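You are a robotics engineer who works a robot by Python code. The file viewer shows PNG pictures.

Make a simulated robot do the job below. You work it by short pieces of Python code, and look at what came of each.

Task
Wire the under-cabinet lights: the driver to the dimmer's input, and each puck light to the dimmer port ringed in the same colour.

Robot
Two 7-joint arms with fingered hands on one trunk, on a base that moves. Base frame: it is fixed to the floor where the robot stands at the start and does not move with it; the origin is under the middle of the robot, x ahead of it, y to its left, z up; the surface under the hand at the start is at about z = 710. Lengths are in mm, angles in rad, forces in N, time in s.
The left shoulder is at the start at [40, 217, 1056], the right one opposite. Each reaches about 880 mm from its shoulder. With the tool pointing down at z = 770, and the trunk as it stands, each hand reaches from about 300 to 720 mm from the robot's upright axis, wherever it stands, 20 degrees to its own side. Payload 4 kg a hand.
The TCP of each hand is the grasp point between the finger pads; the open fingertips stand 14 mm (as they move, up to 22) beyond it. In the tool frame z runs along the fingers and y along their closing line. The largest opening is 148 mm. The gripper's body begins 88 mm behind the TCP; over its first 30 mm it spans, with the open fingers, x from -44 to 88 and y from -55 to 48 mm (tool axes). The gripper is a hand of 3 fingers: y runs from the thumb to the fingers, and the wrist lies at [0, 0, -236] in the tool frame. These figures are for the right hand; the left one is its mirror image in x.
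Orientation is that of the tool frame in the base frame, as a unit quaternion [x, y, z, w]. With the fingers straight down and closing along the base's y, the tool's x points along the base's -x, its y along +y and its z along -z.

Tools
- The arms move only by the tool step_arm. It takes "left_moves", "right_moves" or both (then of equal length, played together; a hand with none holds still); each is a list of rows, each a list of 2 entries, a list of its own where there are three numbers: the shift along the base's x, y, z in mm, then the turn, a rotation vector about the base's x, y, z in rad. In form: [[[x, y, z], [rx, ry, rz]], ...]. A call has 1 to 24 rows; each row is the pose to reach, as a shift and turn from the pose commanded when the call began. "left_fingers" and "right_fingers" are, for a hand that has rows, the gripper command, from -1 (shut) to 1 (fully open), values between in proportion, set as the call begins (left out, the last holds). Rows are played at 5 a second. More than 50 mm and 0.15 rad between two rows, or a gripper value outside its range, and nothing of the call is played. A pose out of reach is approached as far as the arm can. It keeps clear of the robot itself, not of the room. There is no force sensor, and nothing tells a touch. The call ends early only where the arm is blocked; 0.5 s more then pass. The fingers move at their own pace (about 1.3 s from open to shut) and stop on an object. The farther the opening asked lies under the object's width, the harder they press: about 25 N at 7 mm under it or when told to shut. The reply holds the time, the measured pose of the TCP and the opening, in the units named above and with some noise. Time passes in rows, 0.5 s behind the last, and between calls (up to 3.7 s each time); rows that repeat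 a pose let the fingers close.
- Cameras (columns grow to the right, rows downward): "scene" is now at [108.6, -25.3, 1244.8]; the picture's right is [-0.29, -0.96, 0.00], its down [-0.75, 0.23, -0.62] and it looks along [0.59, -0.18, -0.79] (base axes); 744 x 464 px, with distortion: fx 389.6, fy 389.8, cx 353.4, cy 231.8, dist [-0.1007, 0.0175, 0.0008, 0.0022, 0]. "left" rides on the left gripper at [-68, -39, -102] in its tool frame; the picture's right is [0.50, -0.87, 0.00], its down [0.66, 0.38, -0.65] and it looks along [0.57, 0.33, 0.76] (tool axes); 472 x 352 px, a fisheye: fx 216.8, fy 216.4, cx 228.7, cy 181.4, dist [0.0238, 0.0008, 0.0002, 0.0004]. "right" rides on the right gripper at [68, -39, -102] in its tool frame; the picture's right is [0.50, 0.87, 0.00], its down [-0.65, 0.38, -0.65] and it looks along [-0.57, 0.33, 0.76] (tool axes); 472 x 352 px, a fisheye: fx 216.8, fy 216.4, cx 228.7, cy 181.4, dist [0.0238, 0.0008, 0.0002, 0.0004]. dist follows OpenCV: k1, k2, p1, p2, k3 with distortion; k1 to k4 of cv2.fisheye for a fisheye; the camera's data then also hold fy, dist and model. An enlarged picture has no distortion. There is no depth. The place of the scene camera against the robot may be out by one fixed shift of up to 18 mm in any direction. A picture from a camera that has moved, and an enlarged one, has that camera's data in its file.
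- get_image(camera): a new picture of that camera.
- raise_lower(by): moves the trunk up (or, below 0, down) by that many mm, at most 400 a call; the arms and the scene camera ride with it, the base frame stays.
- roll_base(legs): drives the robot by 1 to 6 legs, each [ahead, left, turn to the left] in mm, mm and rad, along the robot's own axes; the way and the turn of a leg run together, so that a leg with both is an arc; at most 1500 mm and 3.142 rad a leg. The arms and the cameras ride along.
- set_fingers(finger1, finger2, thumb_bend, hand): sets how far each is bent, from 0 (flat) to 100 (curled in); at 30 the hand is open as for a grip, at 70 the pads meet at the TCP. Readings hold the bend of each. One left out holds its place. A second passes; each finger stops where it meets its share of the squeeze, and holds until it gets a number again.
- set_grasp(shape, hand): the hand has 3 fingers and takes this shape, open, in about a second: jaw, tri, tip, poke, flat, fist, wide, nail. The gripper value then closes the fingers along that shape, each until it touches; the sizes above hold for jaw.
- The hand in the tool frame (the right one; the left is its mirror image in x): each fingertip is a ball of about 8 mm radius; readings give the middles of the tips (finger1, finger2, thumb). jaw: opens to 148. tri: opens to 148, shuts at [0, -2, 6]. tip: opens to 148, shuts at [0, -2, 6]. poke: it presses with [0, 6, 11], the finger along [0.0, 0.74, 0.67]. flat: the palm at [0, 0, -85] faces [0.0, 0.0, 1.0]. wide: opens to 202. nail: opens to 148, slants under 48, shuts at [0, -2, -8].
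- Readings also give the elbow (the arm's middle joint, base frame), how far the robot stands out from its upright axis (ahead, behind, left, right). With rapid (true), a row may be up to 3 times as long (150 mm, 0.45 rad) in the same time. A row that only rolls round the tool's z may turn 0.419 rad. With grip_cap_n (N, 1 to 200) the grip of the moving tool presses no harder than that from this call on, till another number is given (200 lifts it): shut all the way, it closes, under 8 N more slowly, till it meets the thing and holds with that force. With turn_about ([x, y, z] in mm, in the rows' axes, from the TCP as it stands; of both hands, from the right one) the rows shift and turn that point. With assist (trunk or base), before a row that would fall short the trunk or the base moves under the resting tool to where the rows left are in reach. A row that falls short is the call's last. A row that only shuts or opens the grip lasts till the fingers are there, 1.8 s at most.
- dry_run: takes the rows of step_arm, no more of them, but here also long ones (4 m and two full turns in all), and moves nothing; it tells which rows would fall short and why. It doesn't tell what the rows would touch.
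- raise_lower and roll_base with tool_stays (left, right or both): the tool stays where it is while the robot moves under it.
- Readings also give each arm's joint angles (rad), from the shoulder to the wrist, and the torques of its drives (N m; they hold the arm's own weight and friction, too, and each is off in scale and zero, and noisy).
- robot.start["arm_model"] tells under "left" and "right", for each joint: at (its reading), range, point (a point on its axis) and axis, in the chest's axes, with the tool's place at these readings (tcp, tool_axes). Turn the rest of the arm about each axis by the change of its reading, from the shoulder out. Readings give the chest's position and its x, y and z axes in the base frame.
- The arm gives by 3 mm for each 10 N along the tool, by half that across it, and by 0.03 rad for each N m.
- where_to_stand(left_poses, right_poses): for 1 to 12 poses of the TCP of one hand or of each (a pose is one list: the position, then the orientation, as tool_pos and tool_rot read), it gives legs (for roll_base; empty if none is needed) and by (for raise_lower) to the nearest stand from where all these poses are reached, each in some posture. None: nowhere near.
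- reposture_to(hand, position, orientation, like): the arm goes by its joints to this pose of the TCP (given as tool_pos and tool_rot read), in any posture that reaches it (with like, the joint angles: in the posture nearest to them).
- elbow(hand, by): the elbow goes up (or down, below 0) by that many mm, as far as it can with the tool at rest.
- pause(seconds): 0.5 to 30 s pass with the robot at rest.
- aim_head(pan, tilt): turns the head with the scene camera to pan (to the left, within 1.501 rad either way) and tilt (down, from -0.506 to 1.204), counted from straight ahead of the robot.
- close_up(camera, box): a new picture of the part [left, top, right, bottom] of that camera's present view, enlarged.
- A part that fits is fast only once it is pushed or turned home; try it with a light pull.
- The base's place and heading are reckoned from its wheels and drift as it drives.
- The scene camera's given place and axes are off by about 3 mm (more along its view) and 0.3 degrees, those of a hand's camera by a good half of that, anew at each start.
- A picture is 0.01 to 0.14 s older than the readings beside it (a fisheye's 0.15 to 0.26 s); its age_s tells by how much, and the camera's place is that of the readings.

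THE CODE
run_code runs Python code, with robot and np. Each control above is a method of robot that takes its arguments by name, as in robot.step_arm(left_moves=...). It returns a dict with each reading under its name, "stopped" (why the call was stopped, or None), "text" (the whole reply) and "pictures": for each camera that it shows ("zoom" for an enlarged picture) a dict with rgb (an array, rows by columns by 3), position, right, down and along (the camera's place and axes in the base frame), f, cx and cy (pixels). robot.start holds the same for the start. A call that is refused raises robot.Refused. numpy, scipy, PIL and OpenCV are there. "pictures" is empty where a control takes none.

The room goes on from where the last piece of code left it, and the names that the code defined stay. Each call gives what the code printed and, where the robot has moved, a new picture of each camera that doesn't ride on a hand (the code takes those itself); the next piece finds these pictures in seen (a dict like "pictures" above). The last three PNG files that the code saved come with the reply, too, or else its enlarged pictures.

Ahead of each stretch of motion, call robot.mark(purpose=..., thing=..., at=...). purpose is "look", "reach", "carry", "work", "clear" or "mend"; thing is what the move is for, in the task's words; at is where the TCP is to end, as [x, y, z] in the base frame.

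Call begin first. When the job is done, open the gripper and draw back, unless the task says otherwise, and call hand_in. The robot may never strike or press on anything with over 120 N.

Request:
begin()

```text
The code runs in /workdir/runs/start0.
t: 0.0
left_tool_pos: [560.7, 242.1, 991.5]
left_tool_rot: [-0.001, 1.0, 0.0, 0.0]
left_gripper_width: 147.9
left_shape: jaw
left_bend: [30.0, 30.0, 30.0]
left_fingertips: [[-70.9, 41.3, 6.0], [71.1, 40.8, 5.6], [-0.1, -81.6, 5.7]]
left_joint angles: [2.011, 0.606, -1.78, 1.333, -1.951, 2.096, -1.573]
left_joint torques: [20.81, -1.22, 4.96, 1.15, -0.15, -0.05, -0.21]
left_elbow: [329.2, 401.1, 1185.7]
right_tool_pos: [395.1, -222.2, 1017.7]
right_tool_rot: [0.0, 1.0, 0.0, -0.001]
right_gripper_width: 147.7
right_shape: jaw
right_bend: [30.0, 30.0, 30.0]
right_fingertips: [[71.5, 40.2, 7.2], [-70.5, 40.8, 5.6], [0.5, -81.5, 5.7]]
right_joint angles: [1.902, 0.815, -1.307, 2.007, -2.089, 2.466, 1.913]
right_joint torques: [21.07, -1.08, 5.81, -2.2, 0.02, 0.11, 0.1]
right_elbow: [295.7, -464.4, 1149.7]
trunk travel left (down, up): [-225.0, 281.0]
robot x, y, heading: [2.9, 1.8, 0.003]
stands out: [656.0, 276.0, 475.0, 533.0]
chest position: [5.3, -0.4, 1055.1]
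chest axes: [[1.0, 0.0, -0.0045], [0.0, 1.0, 0.0002], [0.0045, -0.0002, 1.0]]
head pan, tilt: [-0.295, 0.901]
at 0 s; pictures: scene
```

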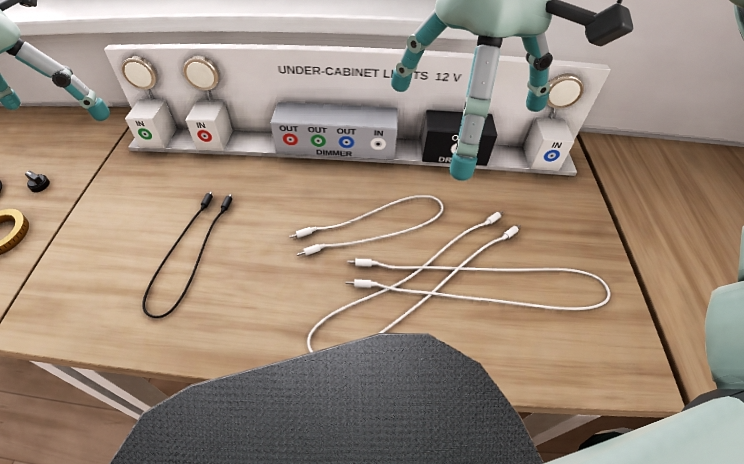

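```python
import numpy as np, cv2
from PIL import Image
s=robot.start
print(s.keys())
p=s['pictures']['scene']
print({k:v for k,v in p.items() if k!='rgb'})
print(s['arm_model'])
r=robot.close_up(camera='scene',box=[90,30,350,190]); 
print(r['text'])
z1=r['pictures']['zoom']; print({k:v for k,v in z1.items() if k!='rgb'}, z1['rgb'].shape)
Image.fromarray(z1['rgb']).save('a.png')
z2=robot.close_up(camera='scene',box=[350,30,630,200])['pictures']['zoom']
Image.fromarray(z2['rgb']).save('b.png')
z3=robot.close_up(camera='scene',box=[270,170,630,360])['pictures']['zoom']
Image.fromarray(z3['rgb']).save('c.png')
```

```text
dict_keys(['stopped', 'text', 't', 'left_tool_pos', 'left_tool_rot', 'left_gripper_width', 'left_shape', 'left_bend', 'left_fingertips', 'left_joint angles', 'left_joint torques', 'left_elbow', 'right_tool_pos', 'right_tool_rot', 'right_gripper_width', 'right_shape', 'right_bend', 'right_fingertips', 'right_joint angles', 'right_joint torques', 'right_elbow', 'trunk travel left (down, up)', 'robot x, y, heading', 'stands out', 'chest position', 'chest axes', 'head pan, tilt', 'pictures', 'arm_model'])
{'position': array([ 108.6,  -25.3, 1244.8]), 'right': array([-0.29  , -0.957 ,  0.0012]), 'down': array([-0.7532,  0.2275, -0.6173]), 'along': array([ 0.5905, -0.1799, -0.7868]), 'f': 389.6, 'cx': 353.4, 'cy': 231.8, 'fy': 389.8, 'dist': array([-0.1007,  0.0175,  0.0008,  0.0022,  0.    ]), 'model': 'radial', 'age_s': 0.136}
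{'left': {'at': [2.0101, 0.6058, -1.78076, 1.3343, -1.95041, 2.09614, -1.57324], 'range': [[-1.15192, 2.96706], [-0.40143, 2.56563], [-2.56563, 2.56563], [0.03491, 2.51327], [-2.86234, 2.86234], [-2.86234, 2.86234], [-3.00197, 3.00197]], 'point': [[35.2, 146.6, 1.0], [35.2, 216.7, 1.0], [116.5, 279.1, 39.6], [324.2, 400.6, 131.4], [408.3, 365.2, 153.1], [550.0, 242.8, 178.1], [550.5, 242.8, 123.1]], 'axis': [[0.0, -1.0, 0.0002], [-0.4294, 0.0001, 0.9031], [-0.7424, -0.5695, -0.3529], [0.3128, 0.1712, -0.9343], [-0.7499, 0.6481, -0.1323], [-0.0067, 0.866, 0.5], [-0.0084, 0.0002, 1.0]], 'slides': [False, False, False, False, False, False, False], 'tcp': [552.0, 242.8, -57.6], 'tool_axes': [[-1.0, -0.0005, -0.0084], [-0.0005, 1.0, -0.0002], [0.0084, -0.0002, -1.0]]}, 'right': {'at': [1.90328, 0.81455, -1.30708, 2.00783, -2.08933, 2.4665, 1.91271], 'range': [[-1.15192, 2.96706], [-0.40143, 2.56563], [-2.56563, 2.56563], [0.03491, 2.51327], [-2.86234, 2.86234], [-2.86234, 2.86234], [-3.00197, 3.00197]], 'point': [[35.2, -146.2, 1.0], [35.2, -216.4, 1.0], [106.2, -296.1, 25.9], [289.0, -462.2, 98.3], [336.1, -392.8, 140.5], [383.0, -221.3, 204.2], [383.4, -221.3, 149.2]], 'axis': [[0.0, -1.0, 0.0002], [0.3307, -0.0002, -0.9438], [0.6475, -0.7274, 0.227], [-0.4982, -0.1788, 0.8484], [0.2483, 0.9081, 0.3372], [-0.2867, 0.8157, -0.5024], [0.0078, 0.0, -1.0]], 'slides': [False, False, False, False, False, False, False], 'tcp': [384.8, -221.3, -31.4], 'tool_axes': [[-1.0, -0.0004, -0.0078], [-0.0004, 1.0, 0.0], [0.0078, 0.0, -1.0]]}}
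2.61 times; it has an f, cx and cy of its own
{'position': array([ 108.6,  -25.3, 1244.8]), 'right': array([-0.29  , -0.957 ,  0.0012]), 'down': array([-0.7532,  0.2275, -0.6173]), 'along': array([ 0.5905, -0.1799, -0.7868]), 'f': 1016.3, 'cx': 749.9, 'cy': 571.0, 'age_s': 0.136} (462, 744, 3)
at 0 s; pictures: a.png, b.png, c.png
```

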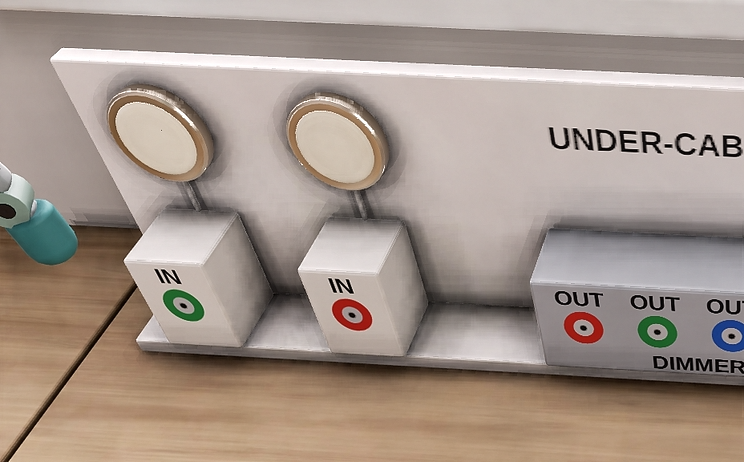

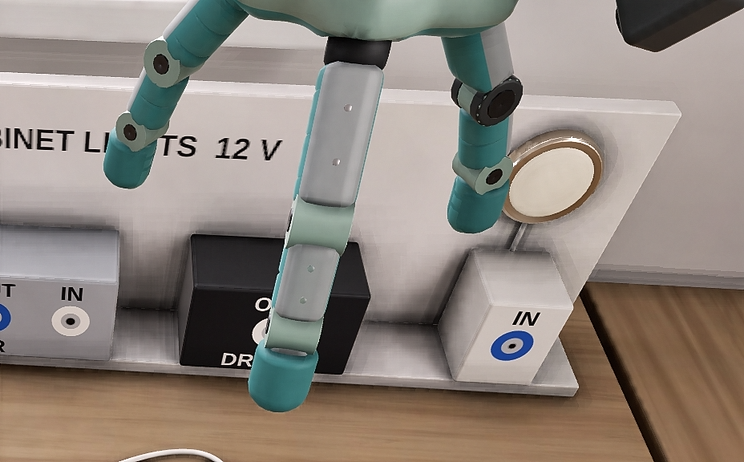

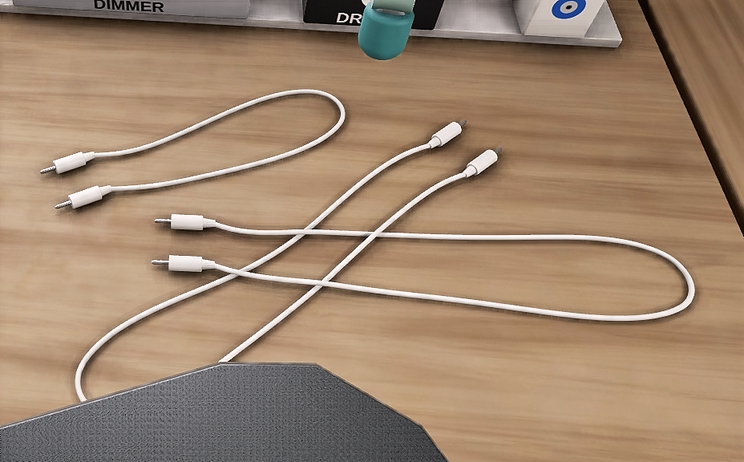

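```python
S0=s['pictures']['scene']
L0=robot.get_image(camera='left'); R0=robot.get_image(camera='right')
print(L0['text']); 
L0=L0['pictures']['left']; R0=R0['pictures']['right']
for P in (L0,R0): print({k:v for k,v in P.items() if k!='rgb'})
def save(P,name,sc=2):
    im=Image.fromarray(P['rgb']); im.resize((im.width*sc,im.height*sc),Image.LANCZOS).save(name)
save(L0,'a.png');save(R0,'b.png');save(S0,'c.png')
```

```text
taken
{'position': array([ 627.6,  203.7, 1093.4]), 'right': array([-4.994e-01, -8.664e-01,  6.000e-04]), 'down': array([-0.655 ,  0.378 ,  0.6543]), 'along': array([-0.5671,  0.3264, -0.7562]), 'f': 216.8, 'cx': 228.7, 'cy': 181.4, 'fy': 216.4, 'dist': array([0.0238, 0.0008, 0.0002, 0.0004]), 'model': 'fisheye', 'age_s': 0.227}
{'position': array([ 328. , -261.7, 1122.2]), 'right': array([-0.5008,  0.8655,  0.0022]), 'down': array([0.6565, 0.3781, 0.6527]), 'along': array([ 0.5642,  0.3284, -0.7575]), 'f': 216.8, 'cx': 228.7, 'cy': 181.4, 'fy': 216.4, 'dist': array([0.0238, 0.0008, 0.0002, 0.0004]), 'model': 'fisheye', 'age_s': 0.25}
at 0 s; pictures: a.png, b.png, c.png
```

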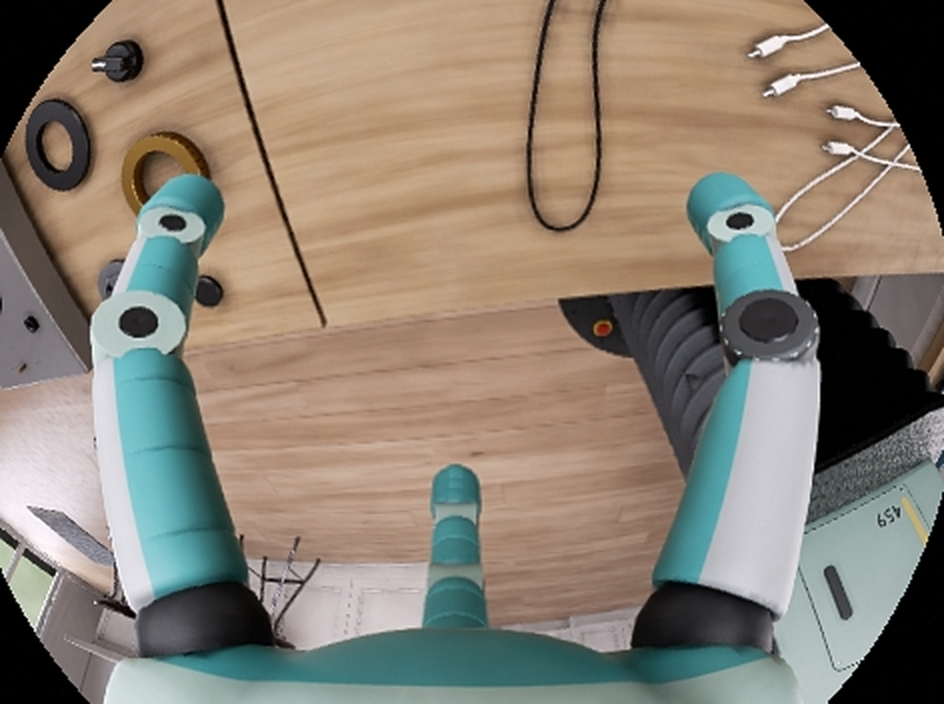

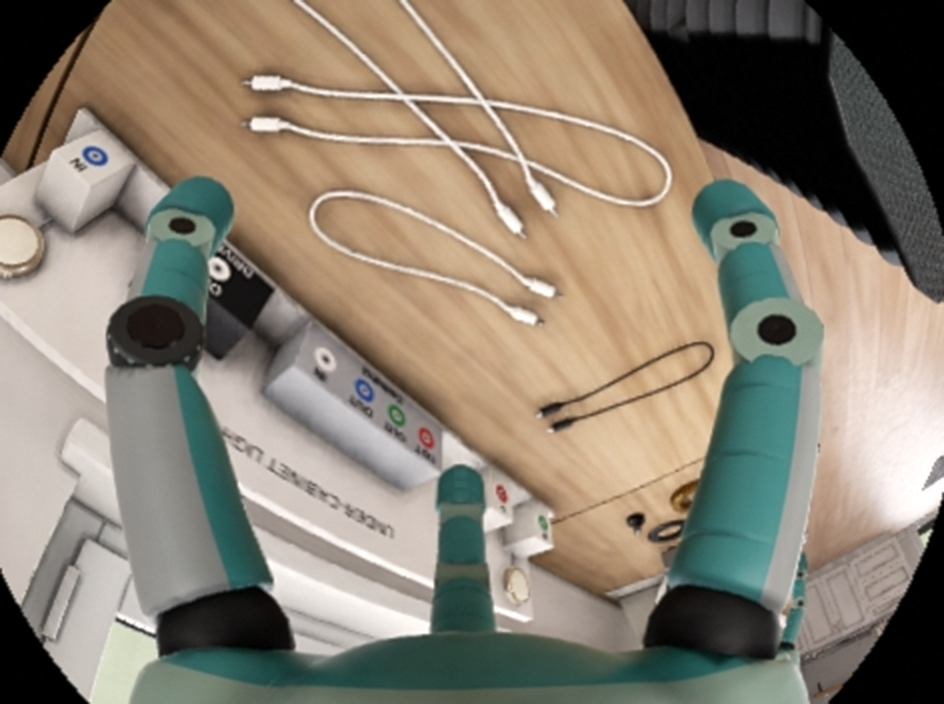

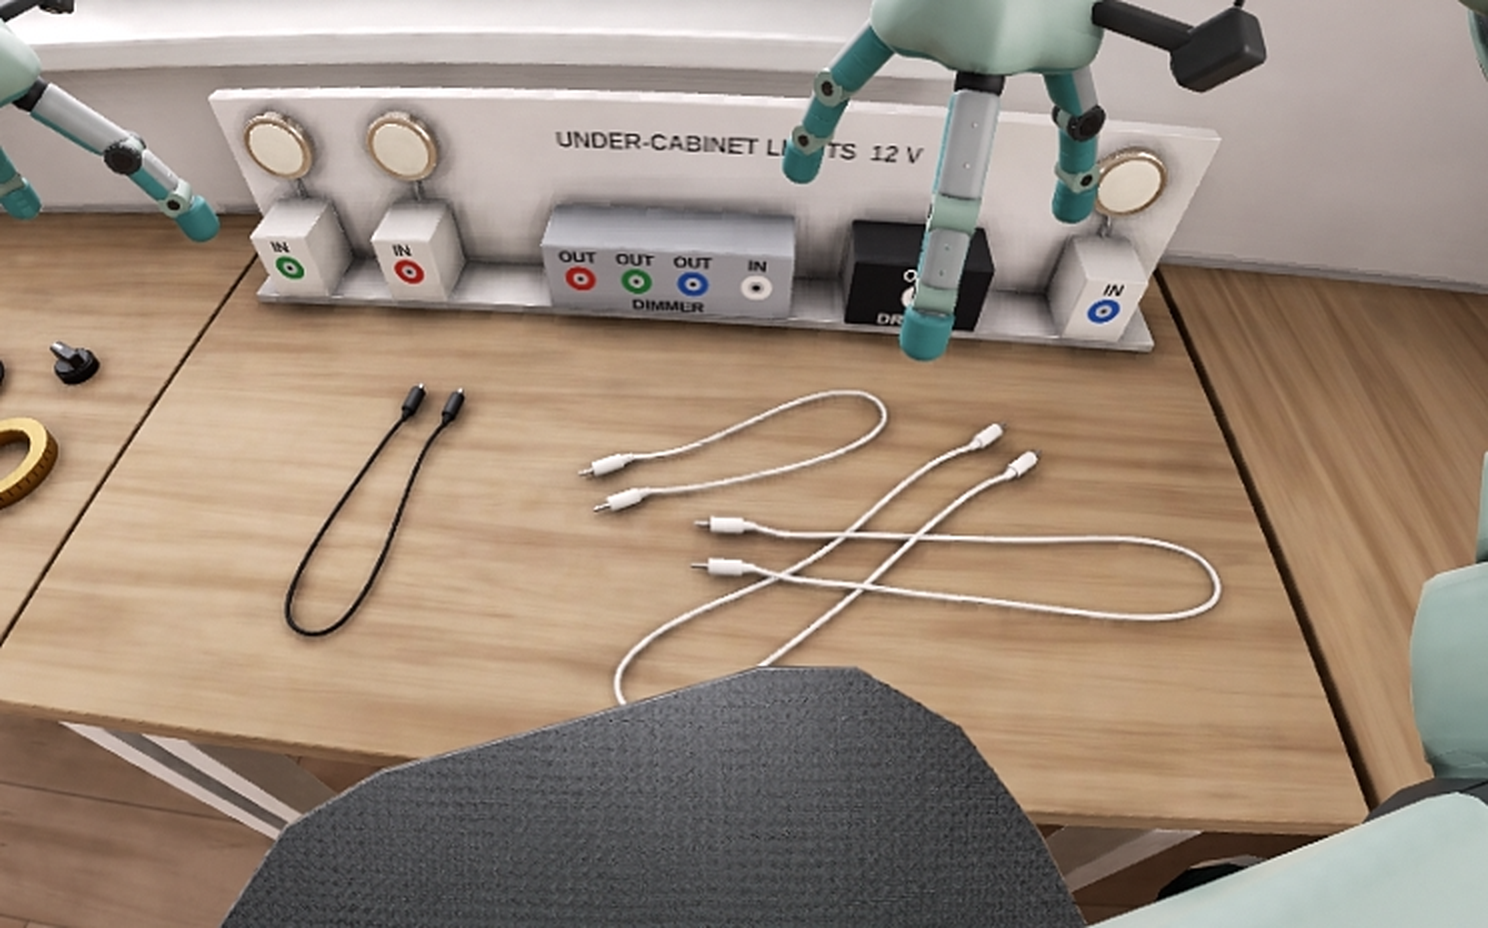

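```python
from scipy.spatial.transform import Rotation as Rot
np.set_printoptions(precision=2,suppress=True,linewidth=160)
def camR(P): return np.array([P['right'],P['down'],P['along']]).T
def Kmat(P): return np.array([[P['f'],0,P['cx']],[0,P.get('fy',P['f']),P['cy']],[0,0,1.]])
def ray(P,uv):
    pt=np.array(uv,float).reshape(-1,1,2)
    m=P.get('model')
    if m=='fisheye': n=cv2.fisheye.undistortPoints(pt,Kmat(P),np.array(P['dist'],float)).reshape(-1,2)
    elif m=='radial': n=cv2.undistortPointsIter(pt,Kmat(P),np.array(P['dist'],float),None,None,(3,100,1e-9)).reshape(-1,2)
    else: n=(pt.reshape(-1,2)-[P['cx'],P['cy']])/[P['f'],P.get('fy',P['f'])]
    d=np.c_[n,np.ones(len(n))]@camR(P).T
    d/=np.linalg.norm(d,axis=1)[:,None]
    return d[0] if np.ndim(uv)==1 else d
def proj(P,X):
    X=np.atleast_2d(np.array(X,float)); c=(X-P['position'])@np.linalg.inv(camR(P)).T
    m=P.get('model')
    if m=='fisheye':
        r=np.hypot(c[:,0],c[:,1]); th=np.arctan2(r,c[:,2]); k=P['dist']
        td=th*(1+k[0]*th**2+k[1]*th**4+k[2]*th**6+k[3]*th**8)
        uv=np.c_[P['f']*td*c[:,0]/np.maximum(r,1e-9)+P['cx'],P['fy']*td*c[:,1]/np.maximum(r,1e-9)+P['cy']]
    elif m=='radial':
        uv=cv2.projectPoints(c.reshape(-1,1,3),np.zeros(3),np.zeros(3),Kmat(P),np.array(P['dist'],float))[0].reshape(-1,2)
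    else: uv=c[:,:2]/c[:,2:]*[P['f'],P.get('fy',P['f'])]+[P['cx'],P['cy']]
    return uv if len(uv)>1 else uv[0]
def onz(P,uv,z):
    d=ray(P,uv); o=np.array(P['position'])
    if d.ndim==1: return o+d*(z-o[2])/d[2]
    return o+d*((z-o[2])/d[:,2])[:,None]
def tri(*pairs):
    A=np.zeros((3,3));b=np.zeros(3);rs=[]
    for P,uv in pairs:
        d=ray(P,uv);M=np.eye(3)-np.outer(d,d);A+=M;b+=M@P['position'];rs.append((M,P['position']))
    X=np.linalg.solve(A,b)
    return X,[round(float(np.linalg.norm(M@(X-o))),1) for M,o in rs]
def zoom(cam,box,name=None):
    z=robot.close_up(camera=cam,box=[int(round(b)) for b in box])['pictures']['zoom']
    if name: Image.fromarray(z['rgb']).save(name)
    return z
Za=zoom('scene',[160,170,284,247],'a.png')
Zb=zoom('scene',[275,215,399,292],'b.png')
Zc=zoom('scene',[440,185,564,262],'c.png')
for Z in (Za,Zb,Zc): print(Z['f'],Z['cx'],Z['cy'],Z['rgb'].shape)
```

```text
2230.5 1143.2 368.9 (462, 744, 3)
2321.2 471.2 100.6 (462, 744, 3)
2237.1 -499.3 280.4 (462, 744, 3)
at 0 s; pictures: a.png, b.png, c.png
```

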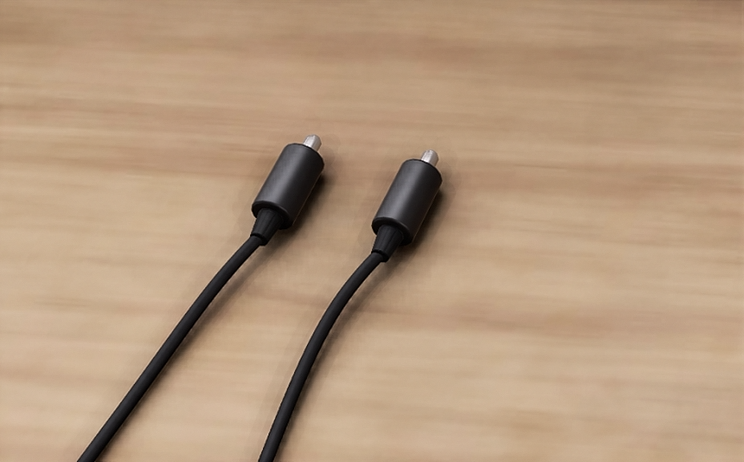

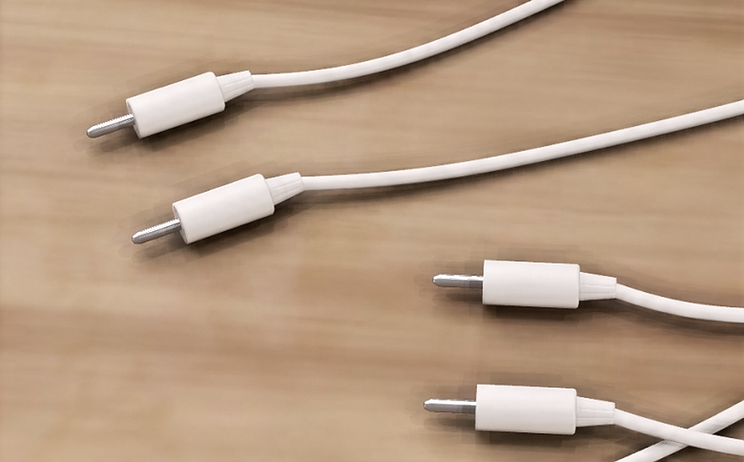

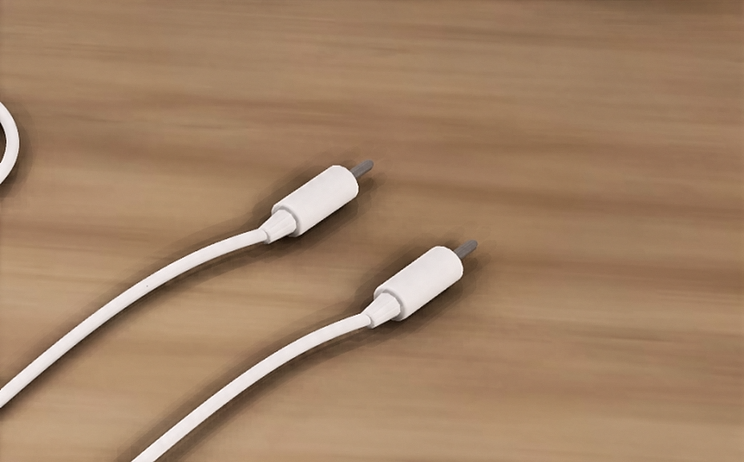

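```python
Sd=zoom('scene',[268,95,400,177],'a.png')
Rd=zoom('right',[130,150,240,250],'b.png')
Rp=zoom('right',[215,75,305,175],'c.png')
for Z in (Sd,Rd,Rp): print(Z['f'],Z['cx'],Z['cy'],Z['rgb'].shape,Z['position'],Z['along'])
```

```text
2128.6 481.3 761.9 (462, 744, 3) [ 108.6  -25.3 1244.8] [ 0.59 -0.18 -0.79]
846.3 426.4 153.5 (472, 472, 3) [ 328.  -261.7 1122.2] [ 0.56  0.33 -0.76]
897.0 87.9 498.5 (472, 472, 3) [ 328.  -261.7 1122.2] [ 0.56  0.33 -0.76]
at 0 s; pictures: a.png, b.png, c.png
```

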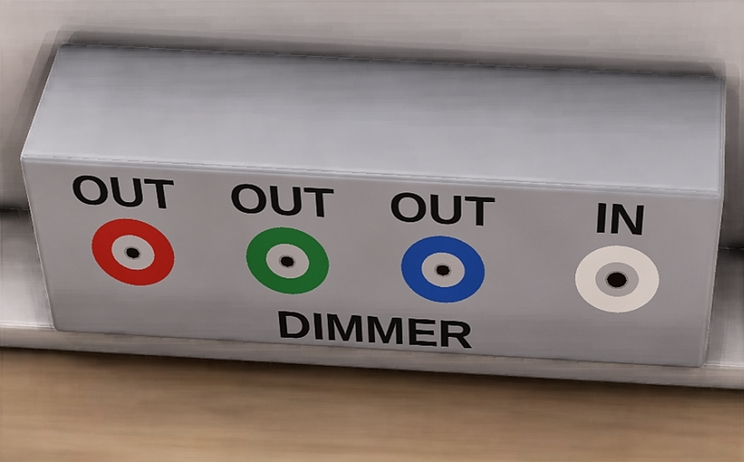

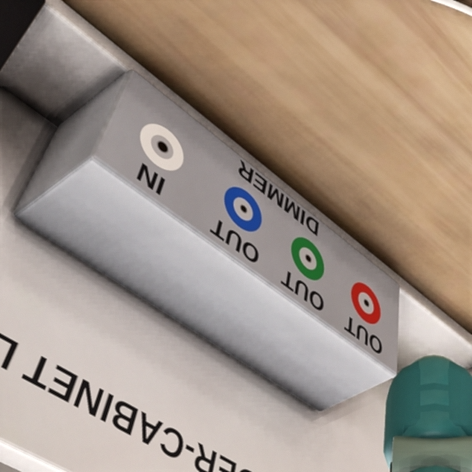

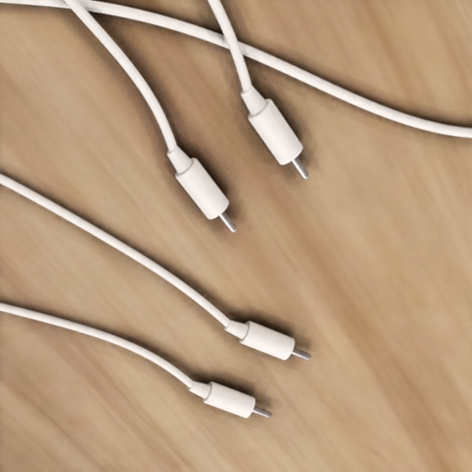

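```python
pairs={'red':((Sd,(132.6,252.6)),(Rd,(366,302.5))),'green':((Sd,(287.5,261)),(Rd,(307.7,258))),'blue':((Sd,(442.5,270)),(Rd,(243.3,208.7))),'in':((Sd,(617,279.6)),(Rd,(162,146.5))),
'A1tip':((Zb,(88,133)),(Rp,(270,414.5))),'A2tip':((Zb,(133,239)),(Rp,(310,356.5))),'B1tip':((Zb,(434,280)),(Rp,(235,231))),'B2tip':((Zb,(425,405)),(Rp,(307,177.5))),
'dTL':((Sd,(22,157)),(Rd,(397,374))),'dTR':((Sd,(721,195)),(Rd,(93,157))),'dBR':((Sd,(705,366)),(Rd,(132,69)))}
for k,v in pairs.items(): print(k,*tri(*v))
Lp=zoom('left',[360,0,450,90],'a.png')
Rl=zoom('right',[20,50,140,150],'b.png')
Rq=zoom('right',[235,190,315,290],'c.png')
```

```text
red [712.93 -82.26 774.47] [1.5, 1.5]
green [ 692.55 -132.39  775.  ] [1.6, 1.6]
blue [ 672.35 -182.02  775.36] [1.8, 1.8]
in [ 650.   -237.43  775.7 ] [1.9, 1.9]
A1tip [519.61 -36.76 727.05] [2.1, 2.1]
A2tip [480.45 -41.38 727.02] [2.1, 2.1]
B1tip [ 444.18 -115.25  727.7 ] [2.8, 2.8]
B2tip [ 408.15 -102.2   727.12] [2.8, 2.8]
dTL [724.94 -52.23 811.18] [0.9, 0.9]
dTR [ 636.92 -266.7   813.92] [2.1, 2.1]
dBR [ 636.93 -267.32  740.74] [2.3, 2.3]
at 0 s; pictures: a.png, b.png, c.png
```

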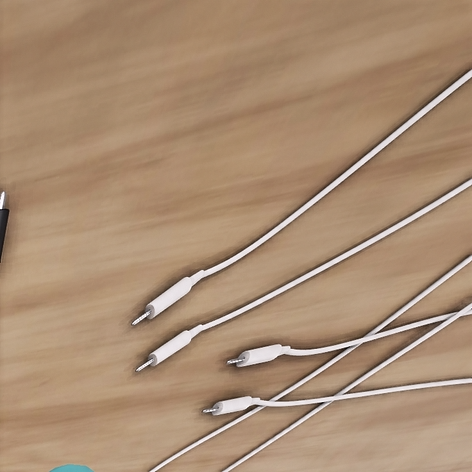

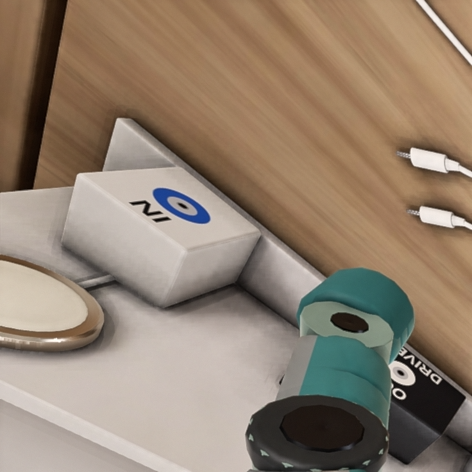

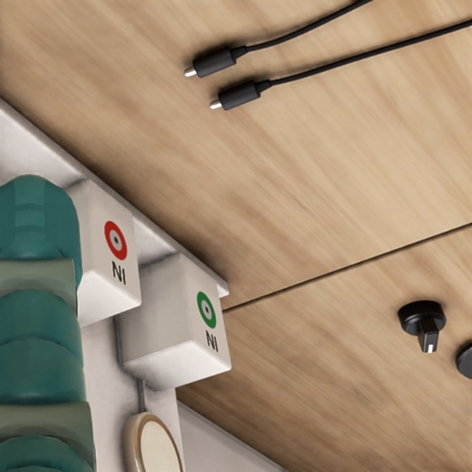

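```python
Sg=zoom('scene',[112,95,244,177],'a.png')
Sb=zoom('scene',[470,105,602,187],'b.png')
Rdr=zoom('right',[85,105,145,165],'c.png')
```

```text
at 0 s; pictures: a.png, b.png, c.png
```

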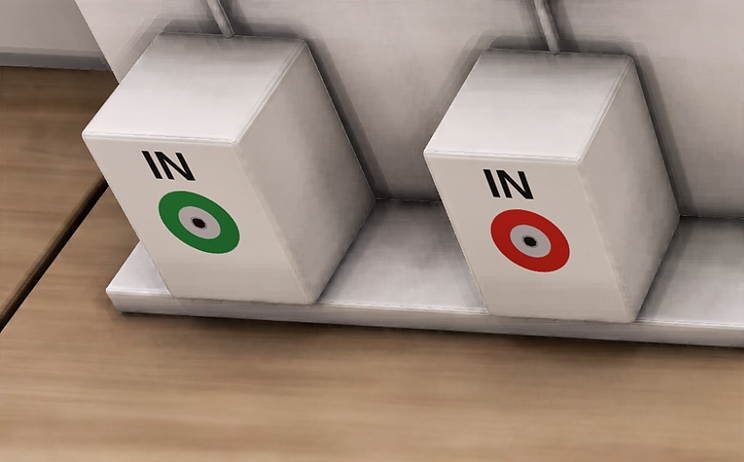

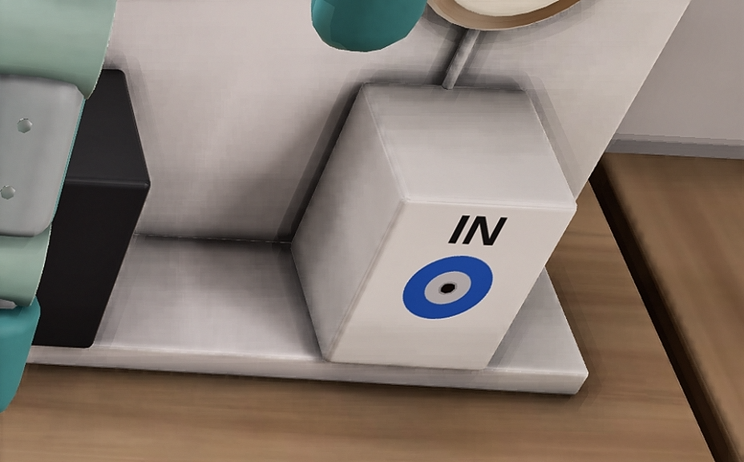

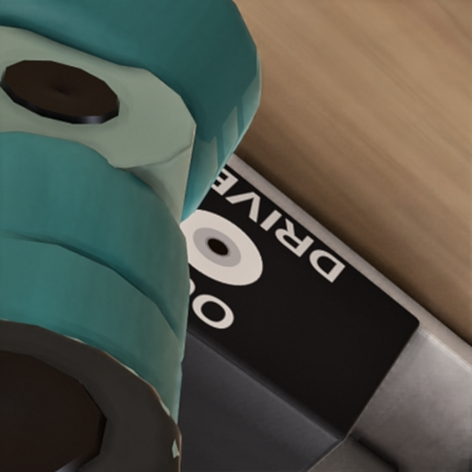

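```python
from scipy.optimize import least_squares
obs={k:[('s',)+v[0],('r',)+v[1]] for k,v in pairs.items()}
obs['A1tip'].append(('l',Lp,(133,324)));obs['A2tip'].append(('l',Lp,(137,370)));obs['B1tip'].append(('l',Lp,(227.5,362)));obs['B2tip'].append(('l',Lp,(202,411.5)))
obs['pg']=[('s',Sg,(198.5,222.5)),('r',Rq,(206.5,309.5))]
obs['pr']=[('s',Sg,(530,241)),('r',Rq,(115.7,240))]
obs['pb']=[('s',Sb,(447.5,288)),('r',Rl,(181.7,205.7))]
obs['K1tip']=[('s',Za,(315,137)),('r',Rq,(210.5,106))]
obs['K2tip']=[('s',Za,(432,151)),('r',Rq,(185,74)),('l',Lp,(2.5,193))]
obs['C1tip']=[('s',Zc,(372,162.5)),('r',Rl,(408.5,211.5))]
obs['C2tip']=[('s',Zc,(476,242.5)),('r',Rl,(397.5,153))]
obs['shelfR']=[('s',Sb,(588,374)),('r',Rl,(117,119))]
obs['pbTL']=[('s',Sb,(404,200)),('r',Rl,(186,250))]
obs['pbTR']=[('s',Sb,(576,207)),('r',Rl,(78,174))]
def adj(P,dp,dr):
    Q=dict(P);Rm=Rot.from_rotvec(dr).as_matrix()
    Q['position']=P['position']+dp
    for k in('right','down','along'):Q[k]=Rm@P[k]
    return Q
keys=list(obs)
X0=np.array([tri(*[(o[1],o[2]) for o in obs[k]])[0] for k in keys])
def unpack(x): return {c:(x[6*i:6*i+3],x[6*i+3:6*i+6]) for i,c in enumerate('srl')},x[18:].reshape(-1,3)
def res(x):
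    C,X=unpack(x);r=[]
    for k,Xk in zip(keys,X):
        for c,P,uv in obs[k]:
            r+=list((proj(adj(P,*C[c]),Xk)-uv)/(1.5 if c=='s' else 0.9))
    r+=list(C['s'][0]/10)+list(C['s'][1]/0.004)
    for c in 'rl': r+=list(C[c][0]/1.5)+list(C[c][1]/0.004)
    return np.array(r)
sol=least_squares(res,np.r_[np.zeros(18),X0.ravel()])
C,X=unpack(sol.x);print(C['s'][0],C['s'][1]*1e3,C['r'][0],C['r'][1]*1e3,C['l'][0],C['l'][1]*1e3,sol.cost)
W=dict(zip(keys,X))
for k in keys: print(k,W[k])
```

```text
[1.72 8.58 1.14] [-2.35 -0.54  0.22] [ 0.59 -0.5   0.12] [ 1.15 -0.47  2.23] [-0.63  0.3  -0.15] [ 1.75  0.49 -4.8 ] 6.5086319895259805
red [725.43 -75.99 766.02]
green [ 705.39 -127.3   765.92]
blue [ 685.46 -178.27  765.65]
in [ 663.26 -235.36  765.38]
A1tip [525.67 -30.51 720.22]
A2tip [485.92 -35.32 720.15]
B1tip [ 449.28 -110.49  720.35]
B2tip [412.45 -97.17 719.83]
dTL [737.6  -45.16 803.7 ]
dTR [ 651.22 -265.78  803.45]
dBR [ 649.24 -266.03  730.12]
pg [837.22 207.61 766.37]
pr [789.53  86.66 766.29]
pb [ 541.48 -548.12  763.97]
K1tip [673.39  92.2  721.92]
K2tip [656.14  56.88 721.55]
C1tip [ 470.61 -410.29  722.91]
C2tip [ 433.74 -424.83  721.62]
shelfR [ 520.46 -614.07  723.43]
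pbTL [ 552.54 -520.55  800.98]
pbTR [ 531.58 -574.64  801.72]
at 0 s; pictures: none, as the robot has not moved
```

```python
def SA(P): return adj(P,*C['s'])
ang=np.arctan2(*(W['pg']-W['pb'])[:2]); U=np.array([np.cos(ang),-np.sin(ang),0]); V=np.array([np.sin(ang),np.cos(ang),0]); Zh=np.array([0,0,1.])
BM=np.array([U,V,Zh]); print(np.degrees(ang))
def uvz(p): return np.array(p)@BM.T
def xyz(q): return np.array(q)@BM
d=ray(adj(Rdr,*C['r']),(217.5,246));o=adj(Rdr,*C['r'])['position']; W['drv']=o+d*((703.6-o@U)/(d@U))
for k in W: print(k,uvz(W[k]))
S=SA(S0)
for nm,uv in dict(frontL=(10,352),frontR=(680,411),backR=(580,135),backL=(125,110)).items(): print(nm,uvz(onz(S,uv,714)))
cab={'K':[(402,420),(350,490),(300,570),(287,610),(305,633),(340,622),(380,560),(415,470),(444,425)],
'A':[(636,456),(690,446),(760,413),(830,392),(870,396),(886,420),(860,444),(760,474),(655,491)],
'B':[(755,526),(800,535),(950,537),(1130,540),(1200,557),(1220,590),(1190,613),(1120,617),(950,597),(800,580),(755,568)],
'C':[(970,448),(930,465),(860,520),(780,578),(680,620),(625,665),(622,700),(660,718),(710,700),(770,660),(870,580),(950,505),(1005,476)]}
for k,v in cab.items():
    p=onz(S,np.array(v)/2,716);print(k,np.linalg.norm(np.diff(p,axis=0),axis=1).sum()); print(uvz(p)[:,:2].T)
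zoom('scene',[365,245,489,322],'a.png');
Sf=zoom('scene',[380,0,580,190],'b.png');
Sf2=zoom('scene',[0,10,130,130],'c.png');
```

```text
21.37212131246393
red [703.24 193.6  766.02]
green [703.28 138.52 765.92]
blue [703.29  83.79 765.65]
in [703.42  22.53 765.38]
A1tip [500.64 163.15 720.22]
A2tip [465.37 144.19 720.15]
B1tip [458.65  60.84 720.35]
B2tip [419.5   59.82 719.83]
dTL [703.34 226.75 803.7 ]
dTR [703.3  -10.19 803.45]
dBR [701.55 -11.14 730.12]
pg [703.99 498.43 766.37]
pr [703.65 368.42 766.29]
pb [ 703.99 -313.1   763.97]
K1tip [593.49 331.26 721.92]
K2tip [590.29 292.08 721.55]
C1tip [ 587.77 -210.57  722.91]
C2tip [ 558.73 -237.55  721.62]
shelfR [ 708.45 -382.18  723.43]
pbTL [ 704.25 -283.4   800.98]
pbTR [ 704.44 -341.4   801.72]
drv [ 703.6  -131.94  764.17]
frontL [255.27 553.97 714.  ]
frontR [ 253.01 -411.2   714.  ]
backR [ 847.3  -434.53  714.  ]
backL [859.51 645.35 714.  ]
K 461.3509303372484
[[552.57 470.74 389.7  353.99 336.63 348.44 405.08 496.73 549.62]
 [339.76 360.02 373.23 369.71 347.54 323.2  309.79 309.12 298.32]]
A 490.487714727146
[[ 527.84  542.91  586.97  618.85  616.94  588.12  557.57  516.89  491.65]
 [ 118.06   72.12   12.06  -52.35  -89.67 -102.73  -77.71    9.5    96.99]]
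B 781.9692425603033
[[ 463.23  457.42  464.95  473.09  460.43  430.01  407.64  400.75  409.42  415.78  423.77]
 [  11.59  -25.07 -147.22 -298.73 -355.19 -362.73 -331.04 -272.89 -141.23  -25.36    9.95]]
C 778.8914247520693
[[ 561.2   538.81  475.98  416.34  374.18  334.93  308.57  297.92  313.83  347.44  419.94  497.13  531.99]
 [-175.94 -137.98  -74.28   -9.81   64.12  100.28   98.76   70.61   36.99   -4.15  -79.86 -150.78 -202.75]]
at 0 s; pictures: a.png, b.png, c.png
```

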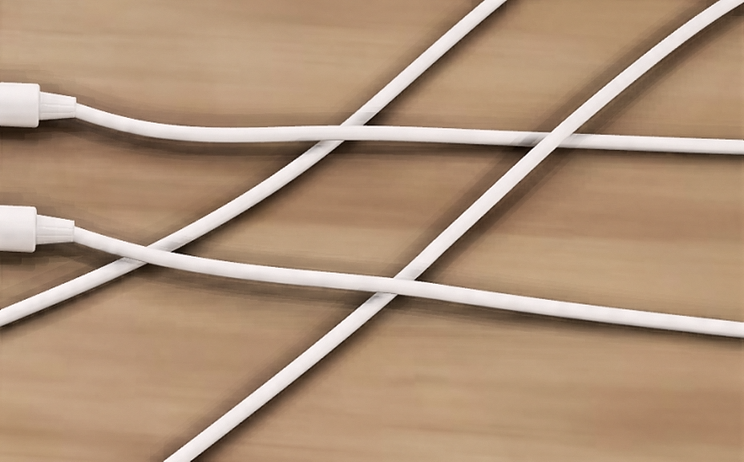

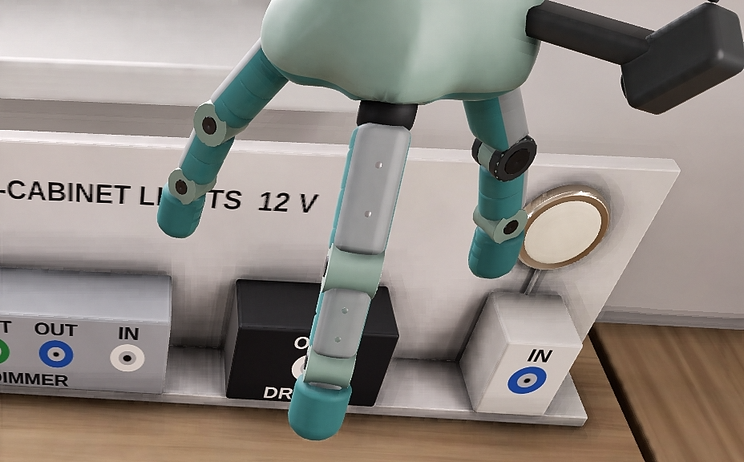

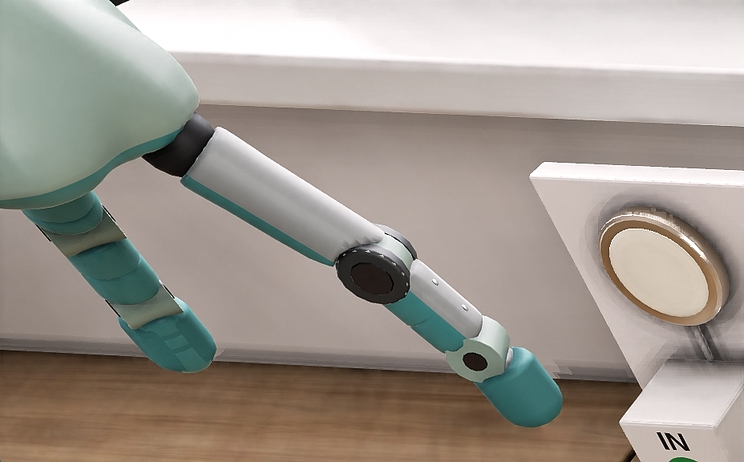

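```python
def pose(r,h): return np.array(r[h+'_tool_pos'],float),Rot.from_quat(r[h+'_tool_rot']).as_matrix()
pL,RL=pose(s,'left');pR,RR=pose(s,'right')
def onplane(P,uv,p0,n):
    d=ray(P,uv);o=np.array(P['position']);return o+d*((p0-o)@n)/(d@n)
Q=SA(Sf2)
for nm,uv,off in [('base',(178,148),0),('j2',(372,276),11),('j3',(475,361),9),('tip',(535,398),0),('end',(555,416),0)]:
    X_=onplane(Q,uv,pL+RL[:,0]*off,RL[:,0]);print(nm,RL.T@(X_-pL))
Q=SA(Sf)
for nm,uv,off in [('j2',(517,159),11),('j3',(511,228),9),('tip',(492,257),0)]:
    X_=onplane(Q,uv,pR+RR[:,0]*off,RR[:,0]);print(nm,RR.T@(X_-pR))
# board top
print(uvz(onplane(SA(Sf),(680,170),U*765,U)))
for nm,uv in dict(dimback=(64,45),dimback2=(724,76)).items(): print(nm,uvz(onz(SA(Sd),uv,803.5)))
print(uvz(onplane(SA(Sf2),(530,178),U*765,U)))
print(uvz(onplane(S,(450,36),U*800,U)),uvz(onplane(S,(300,35),U*800,U)))
Image.fromarray(cv2.resize(R0['rgb'],None,fx=2,fy=2)).save('a.png')
Rt=zoom('right',[190,210,270,330],'a.png'); Rf=zoom('right',[310,80,430,220],'b.png')
```

```text
base [ -0.   -35.38 -89.63]
j2 [ 11.   -65.82 -52.15]
j3 [  9.   -77.61 -19.52]
tip [ -0.   -84.64   1.68]
end [  0.   -87.34   9.54]
j2 [ 11.   -64.42 -52.88]
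j3 [  9.   -78.58 -19.07]
tip [ -0.   -84.15   1.72]
[ 765.   -376.16  917.31]
dimback [770.33 225.96 803.5 ]
dimback2 [771.17 -10.66 803.5 ]
[765.   549.47 917.58]
[800.   -91.29 938.23] [800.   175.4  928.77]
at 0 s; pictures: a.png, b.png
```

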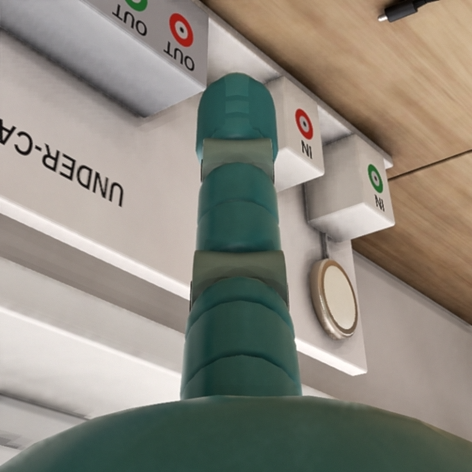

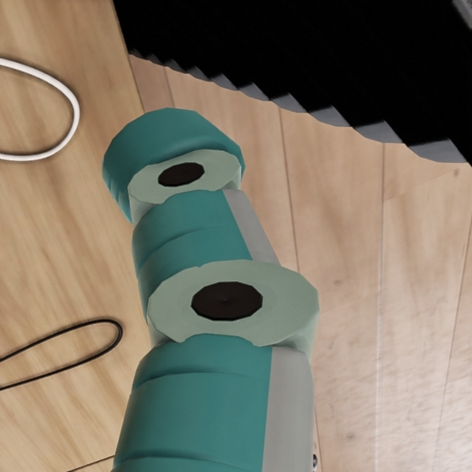

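```python
AM=s['arm_model']['right']
def fk(q,am=AM):
    T=np.eye(4);pts=[]
    for i in range(7):
        a=np.array(am['axis'][i]);p=np.array(am['point'][i]);Rm=Rot.from_rotvec(a/np.linalg.norm(a)*(q[i]-am['at'][i])).as_matrix()
        pts.append(T[:3,:3]@p+T[:3,3])
        M=np.eye(4);M[:3,:3]=Rm;M[:3,3]=p-Rm@p;T=T@M
    return T[:3,:3]@am['tcp']+T[:3,3],T[:3,:3]@np.array(am['tool_axes']).T,pts
def Rtool(yaw,th,roll=0):
    f=np.cos(yaw)*U+np.sin(yaw)*V
    z=np.sin(th)*f-np.cos(th)*Zh;y=-np.cos(th)*f-np.sin(th)*Zh;x=np.cross(y,z)
    return Rot.from_rotvec(f*roll).as_matrix()@np.array([x,y,z]).T
rng=np.array(AM['range'])
def ik(p,Rm,base,q0):
    Rb=Rot.from_euler('z',base[2]).as_matrix();pc=Rb.T@(p-np.array([base[0],base[1],base[3]]));Rc=Rb.T@Rm
    def f(q):
        a,b,_=fk(q);return np.r_[a-pc,200*Rot.from_matrix(b@Rc.T).as_rotvec(),0.8*(q-q0)]
    so=least_squares(f,np.clip(q0,rng[:,0]+.06,rng[:,1]-.06),bounds=(rng[:,0]+.05,rng[:,1]-.05));return so.x,np.linalg.norm(so.fun[:6])
th=np.radians(50)
tg={'K':([560,300,722],-0.2),'in':([683,22,766],0),'drv':([683,-132,766],0),'A':([500,125,722],2.05),'red':([683,193,766],0),'pr':([683,368,766],0),'B':([440,25,722],1.6),'pg':([683,498,766],0),'C':([545,-200,722],-0.85),'pb':([683,-313,766],0)}
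for bu,bv,hd,bz in [(0,280,0,1055),(20,290,-0.37,1055),(20,220,0,1055)]:
    b=xyz([bu,bv,0]);base=[b[0],b[1],hd,bz];print(bu,bv,hd,b)
    q=np.array(AM['at']);q[6]-=1.2
    for k,(p,yw) in tg.items():
        qq,e=ik(xyz(p),Rtool(yw,th),base,q);print(' ',k,qq,round(e,1),fk(qq)[2][3]); 
        if k=='K':q=qq
print(uvz(onz(L0,(44,178),714)),uvz(onz(L0,(2,85),714)))
print(uvz(onz(L0,(282,152),150)),uvz(onz(L0,(300,176),150)))
zoom('left',[0,60,130,260],'a.png');
```

```text
0 280 0 [102.04 260.75   0.  ]
  K [ 1.76  0.14 -2.52  1.97 -2.81  1.68  2.2 ] 5.5 [ 397.25 -250.32   46.47]
  in [ 1.47  1.31 -1.86  1.88 -2.81  1.    1.13] 20.2 [ 155.22 -562.1   -18.62]
  drv [ 1.95  1.55 -2.43  1.71 -2.75  0.59  1.13] 0.0 [  69.97 -581.07   -9.35]
  A [ 1.63  1.01 -2.52  1.29 -2.81 -1.39  1.23] 25.3 [ 246.72 -515.45  -10.23]
  red [ 1.89  0.64 -2.52  1.85 -2.81  1.16  1.79] 18.2 [ 330.5  -420.9    73.62]
  pr [ 1.78  0.2  -2.44  1.58 -2.69  1.25  1.88] 0.0 [ 393.23 -271.46   56.52]
  B [ 1.93  1.68 -2.52  1.79 -0.93  0.98 -2.01] 0.1 [  21.48 -581.28  -30.13]
  pg [ 1.64 -0.07 -2.29  1.1  -2.5   1.26  1.6 ] 0.0 [ 398.28 -167.07    6.96]
  C [ 1.96  1.49 -2.52  1.86 -2.81  1.48  1.51] 52.3 [  88.7  -578.92   -2.86]
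  pb [ 1.99  1.6  -2.52  1.12 -0.93  0.31 -0.65] 0.2 [  50.71 -582.02  -18.53]
20 290 -0.37 [124.31 262.77   0.  ]
  K [ 1.71 -0.17 -2.4   1.78 -2.81  1.58  2.06] 0.0 [ 391.27 -134.94   30.56]
  in [ 1.61  0.77 -2.07  1.69 -2.81  0.91  1.29] 9.1 [ 316.66 -451.08   -1.38]
  drv [ 1.79  0.93 -2.43  1.52 -2.81  0.42  1.54] 0.0 [ 269.87 -496.37   30.02]
  A [ 1.65  0.53 -2.51  1.19 -2.81 -1.35  1.28] 0.0 [ 360.36 -385.41    2.66]
  red [ 1.83  0.16 -2.52  1.66 -2.81  0.98  1.96] 1.2 [ 392.02 -258.12   73.38]
  pr [ 1.68 -0.16 -2.28  1.29 -2.6   1.15  1.66] 0.0 [ 391.68 -134.05   21.9 ]
  B [ 1.64  0.97 -2.52  1.47 -2.81 -1.11  1.16] 30.3 [ 256.45 -508.44   -6.54]
  pg [ 1.4  -0.35 -1.85  0.86 -2.81  1.27  1.21] 18.4 [362.25 -63.58 -62.09]
  C [ 1.8   0.89 -2.52  1.79 -2.81  1.36  1.83] 24.8 [ 278.77 -488.28   33.46]
  pb [ 1.11  1.07 -1.26  0.9  -1.54  0.61 -0.54] 0.1 [ 220.08 -522.64  -78.55]
20 220 0 [ 98.8  197.58   0.  ]
  K [ 1.69  0.04 -2.4   1.87 -2.81  1.8   2.11] 0.0 [ 400.84 -211.36   25.11]
  in [ 1.94  1.04 -2.48  1.96 -2.81  1.05  1.5 ] 29.9 [ 229.44 -522.97   51.84]
  drv [-0.15  1.3  -0.04  1.89 -2.81  1.01  0.69] 5.0 [  50.67 -568.07 -100.88]
  A [ 1.63  0.94 -2.52  1.43 -2.81 -1.19  1.18] 31.3 [ 265.5  -501.33   -7.56]
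  red [ 1.87  0.46 -2.52  1.87 -2.81  1.27  1.9 ] 12.9 [ 361.5  -363.93   78.85]
  pr [ 1.71  0.11 -2.3   1.47 -2.68  1.37  1.75] 0.0 [ 399.87 -233.93   32.72]
  B [ 1.86  1.62 -2.52  1.99 -0.91  0.71 -1.8 ] 0.1 [  43.42 -582.06  -21.8 ]
  pg [ 1.54 -0.22 -2.17  0.85 -2.52  1.33  1.43] 0.0 [ 385.76 -113.15  -26.2 ]
  C [ 1.9   1.32 -2.52  1.99 -2.81  1.67  1.69] 58.1 [ 145.21 -565.73   13.94]
  pb [ 1.63  1.68 -2.1   1.45 -1.98  0.3   0.39] 0.1 [  20.59 -582.22  -15.09]
[ 280.69 1005.87  714.  ] [571.16 960.66 714.  ]
[-136.28  231.66  150.  ] [-318.05  122.74  150.  ]
at 0 s; pictures: a.png
```

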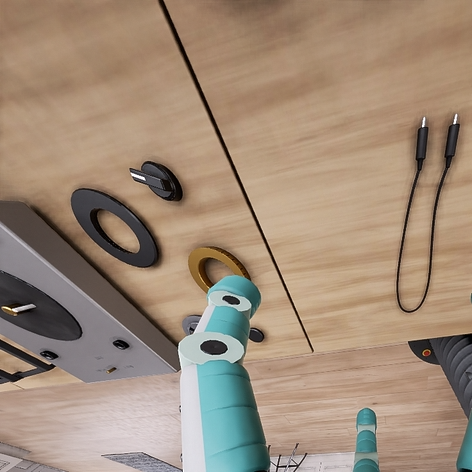

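```python
def allsol(p,Rm,base,n=40,seed=0):
    rs=np.random.RandomState(seed);out=[]
    for i in range(n):
        q0=rng[:,0]+(rng[:,1]-rng[:,0])*(0.1+0.8*rs.rand(7))
        Rb=Rot.from_euler('z',base[2]).as_matrix();pc=Rb.T@(p-np.array([base[0],base[1],base[3]]));Rc=Rb.T@Rm
        def f(q):
            a,b,_=fk(q);return np.r_[a-pc,200*Rot.from_matrix(b@Rc.T).as_rotvec()]
        so=least_squares(f,q0,bounds=(rng[:,0]+.05,rng[:,1]-.05),max_nfev=40)
        if so.cost<0.5: out.append(so.x)
    return out
import time;t0=time.time()
b=xyz([0,280,0]);base=[b[0],b[1],0,1055]
for k in ['K','in','A','C']:
    p,yw=tg[k];print(k)
    so=allsol(xyz(p),Rtool(yw,th),base,16)
    for q in sorted(so,key=lambda q:(q[5]>0,q[2])): print('  ',q,fk(q)[2][3])
print(time.time()-t0)
```

```text
K
   [ 1.05  0.49 -1.54  1.98  1.25 -2.51 -0.24] [ 328.39 -362.17 -163.56]
   [ 0.61  0.35 -0.94  1.98  0.83 -2.55 -0.79] [ 251.63 -318.51 -276.53]
   [ 0.53  0.29 -0.83  1.98  0.69 -2.49 -0.97] [ 234.49 -299.38 -295.12]
   [ 0.42  0.17 -0.65  1.98  0.44 -2.35 -1.27] [ 206.58 -260.43 -319.9 ]
   [ 0.25 -0.19 -0.27  1.98 -0.1  -1.91 -1.95] [ 151.91 -141.12 -338.11]
   [ 0.21 -0.35 -0.12  1.98 -0.27 -1.72 -2.2 ] [ 138.19  -88.24 -326.49]
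   [ 0.73  0.42 -1.11  1.98  2.02  2.6   0.44] [ 275.38 -339.5  -246.89]
   [ 0.31 -0.02 -0.43  1.98  1.81  2.12  0.02] [ 173.64 -198.29 -337.81]
   [ 0.24 -0.22 -0.24  1.98  1.81  1.88 -0.06] [ 149.01 -131.49 -336.82]
in
   [ 1.24  1.31 -1.65  1.94  0.71 -1.12 -1.34] [ 151.34 -561.52  -40.28]
   [ 0.82  1.29 -1.13  1.94  0.75 -1.19 -1.47] [ 137.73 -559.61  -76.4 ]
   [ 0.39  1.15 -0.52  1.94  0.81 -1.32 -1.7 ] [ 121.6  -543.43 -139.99]
   [ 0.26  0.99 -0.24  1.94  0.83 -1.43 -1.87] [ 116.42 -518.42 -189.98]
   [ 0.22  0.73  0.05  1.94  0.83 -1.6  -2.13] [ 124.08 -461.09 -256.9 ]
   [ 0.95 -0.25  1.29  1.94  0.29 -1.75  2.6 ] [ 333.92 -154.41 -201.99]
   [ 0.32  0.33  0.4   1.94  2.78  1.79 -0.53] [ 171.05 -346.34 -313.55]
   [ 0.73 -0.16  1.02  1.93  2.43  1.82 -1.36] [ 292.32 -184.94 -258.2 ]
A
   [ 0.39  0.92 -0.27  1.47  2.52 -2.05  2.33] [ 148.71 -503.28 -196.75]
   [ 1.44  0.04  2.01  1.47 -0.45 -2.65  1.02] [ 394.38 -257.07  -59.21]
   [ 1.3   1.2  -1.82  1.47 -1.01  1.33 -2.24] [ 186.59 -546.62  -47.31]
   [ 0.63  1.13 -0.82  1.47 -1.52  1.66 -2.12] [ 155.9  -537.59 -127.7 ]
   [ 0.56  1.1  -0.69  1.47 -1.6   1.72 -2.12] [ 153.17 -533.09 -140.71]
   [ 0.5   1.05 -0.56  1.47 -1.71  1.81 -2.13] [ 150.63 -526.16 -157.17]
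C
   [ 0.04  1.53 -0.67  2.04  0.86 -1.67 -0.51] [  60.   -580.62  -31.04]
   [-0.88  1.8   0.01  2.04  0.85 -1.51 -0.26] [ 118.86 -571.82   32.28]
   [-0.45  1.28  0.05  2.04  0.84 -1.81 -0.77] [  17.83 -566.53 -105.76]
   [ 0.17  0.19  0.82  2.04  0.25 -1.77 -2.31] [ 118.46 -307.41 -344.06]
   [ 0.44  0.    1.09  2.04  0.08 -1.59 -2.77] [ 203.46 -244.76 -323.29]
   [-0.44  1.23  0.08  2.04  2.81  1.83  1.17] [  11.77 -560.98 -121.5 ]
   [-0.43  1.21  0.1   2.04  2.8   1.84  1.14] [   9.9  -558.84 -127.  ]
   [ 0.38  0.04  1.03  2.04  2.28  1.63 -0.51] [ 185.49 -255.81 -330.88]
   [ 0.95 -0.11  1.61  2.04  2.4   1.25 -1.11] [ 332.73 -205.17 -212.62]
9.509215116500854
at 0 s; pictures: none, as the robot has not moved
```

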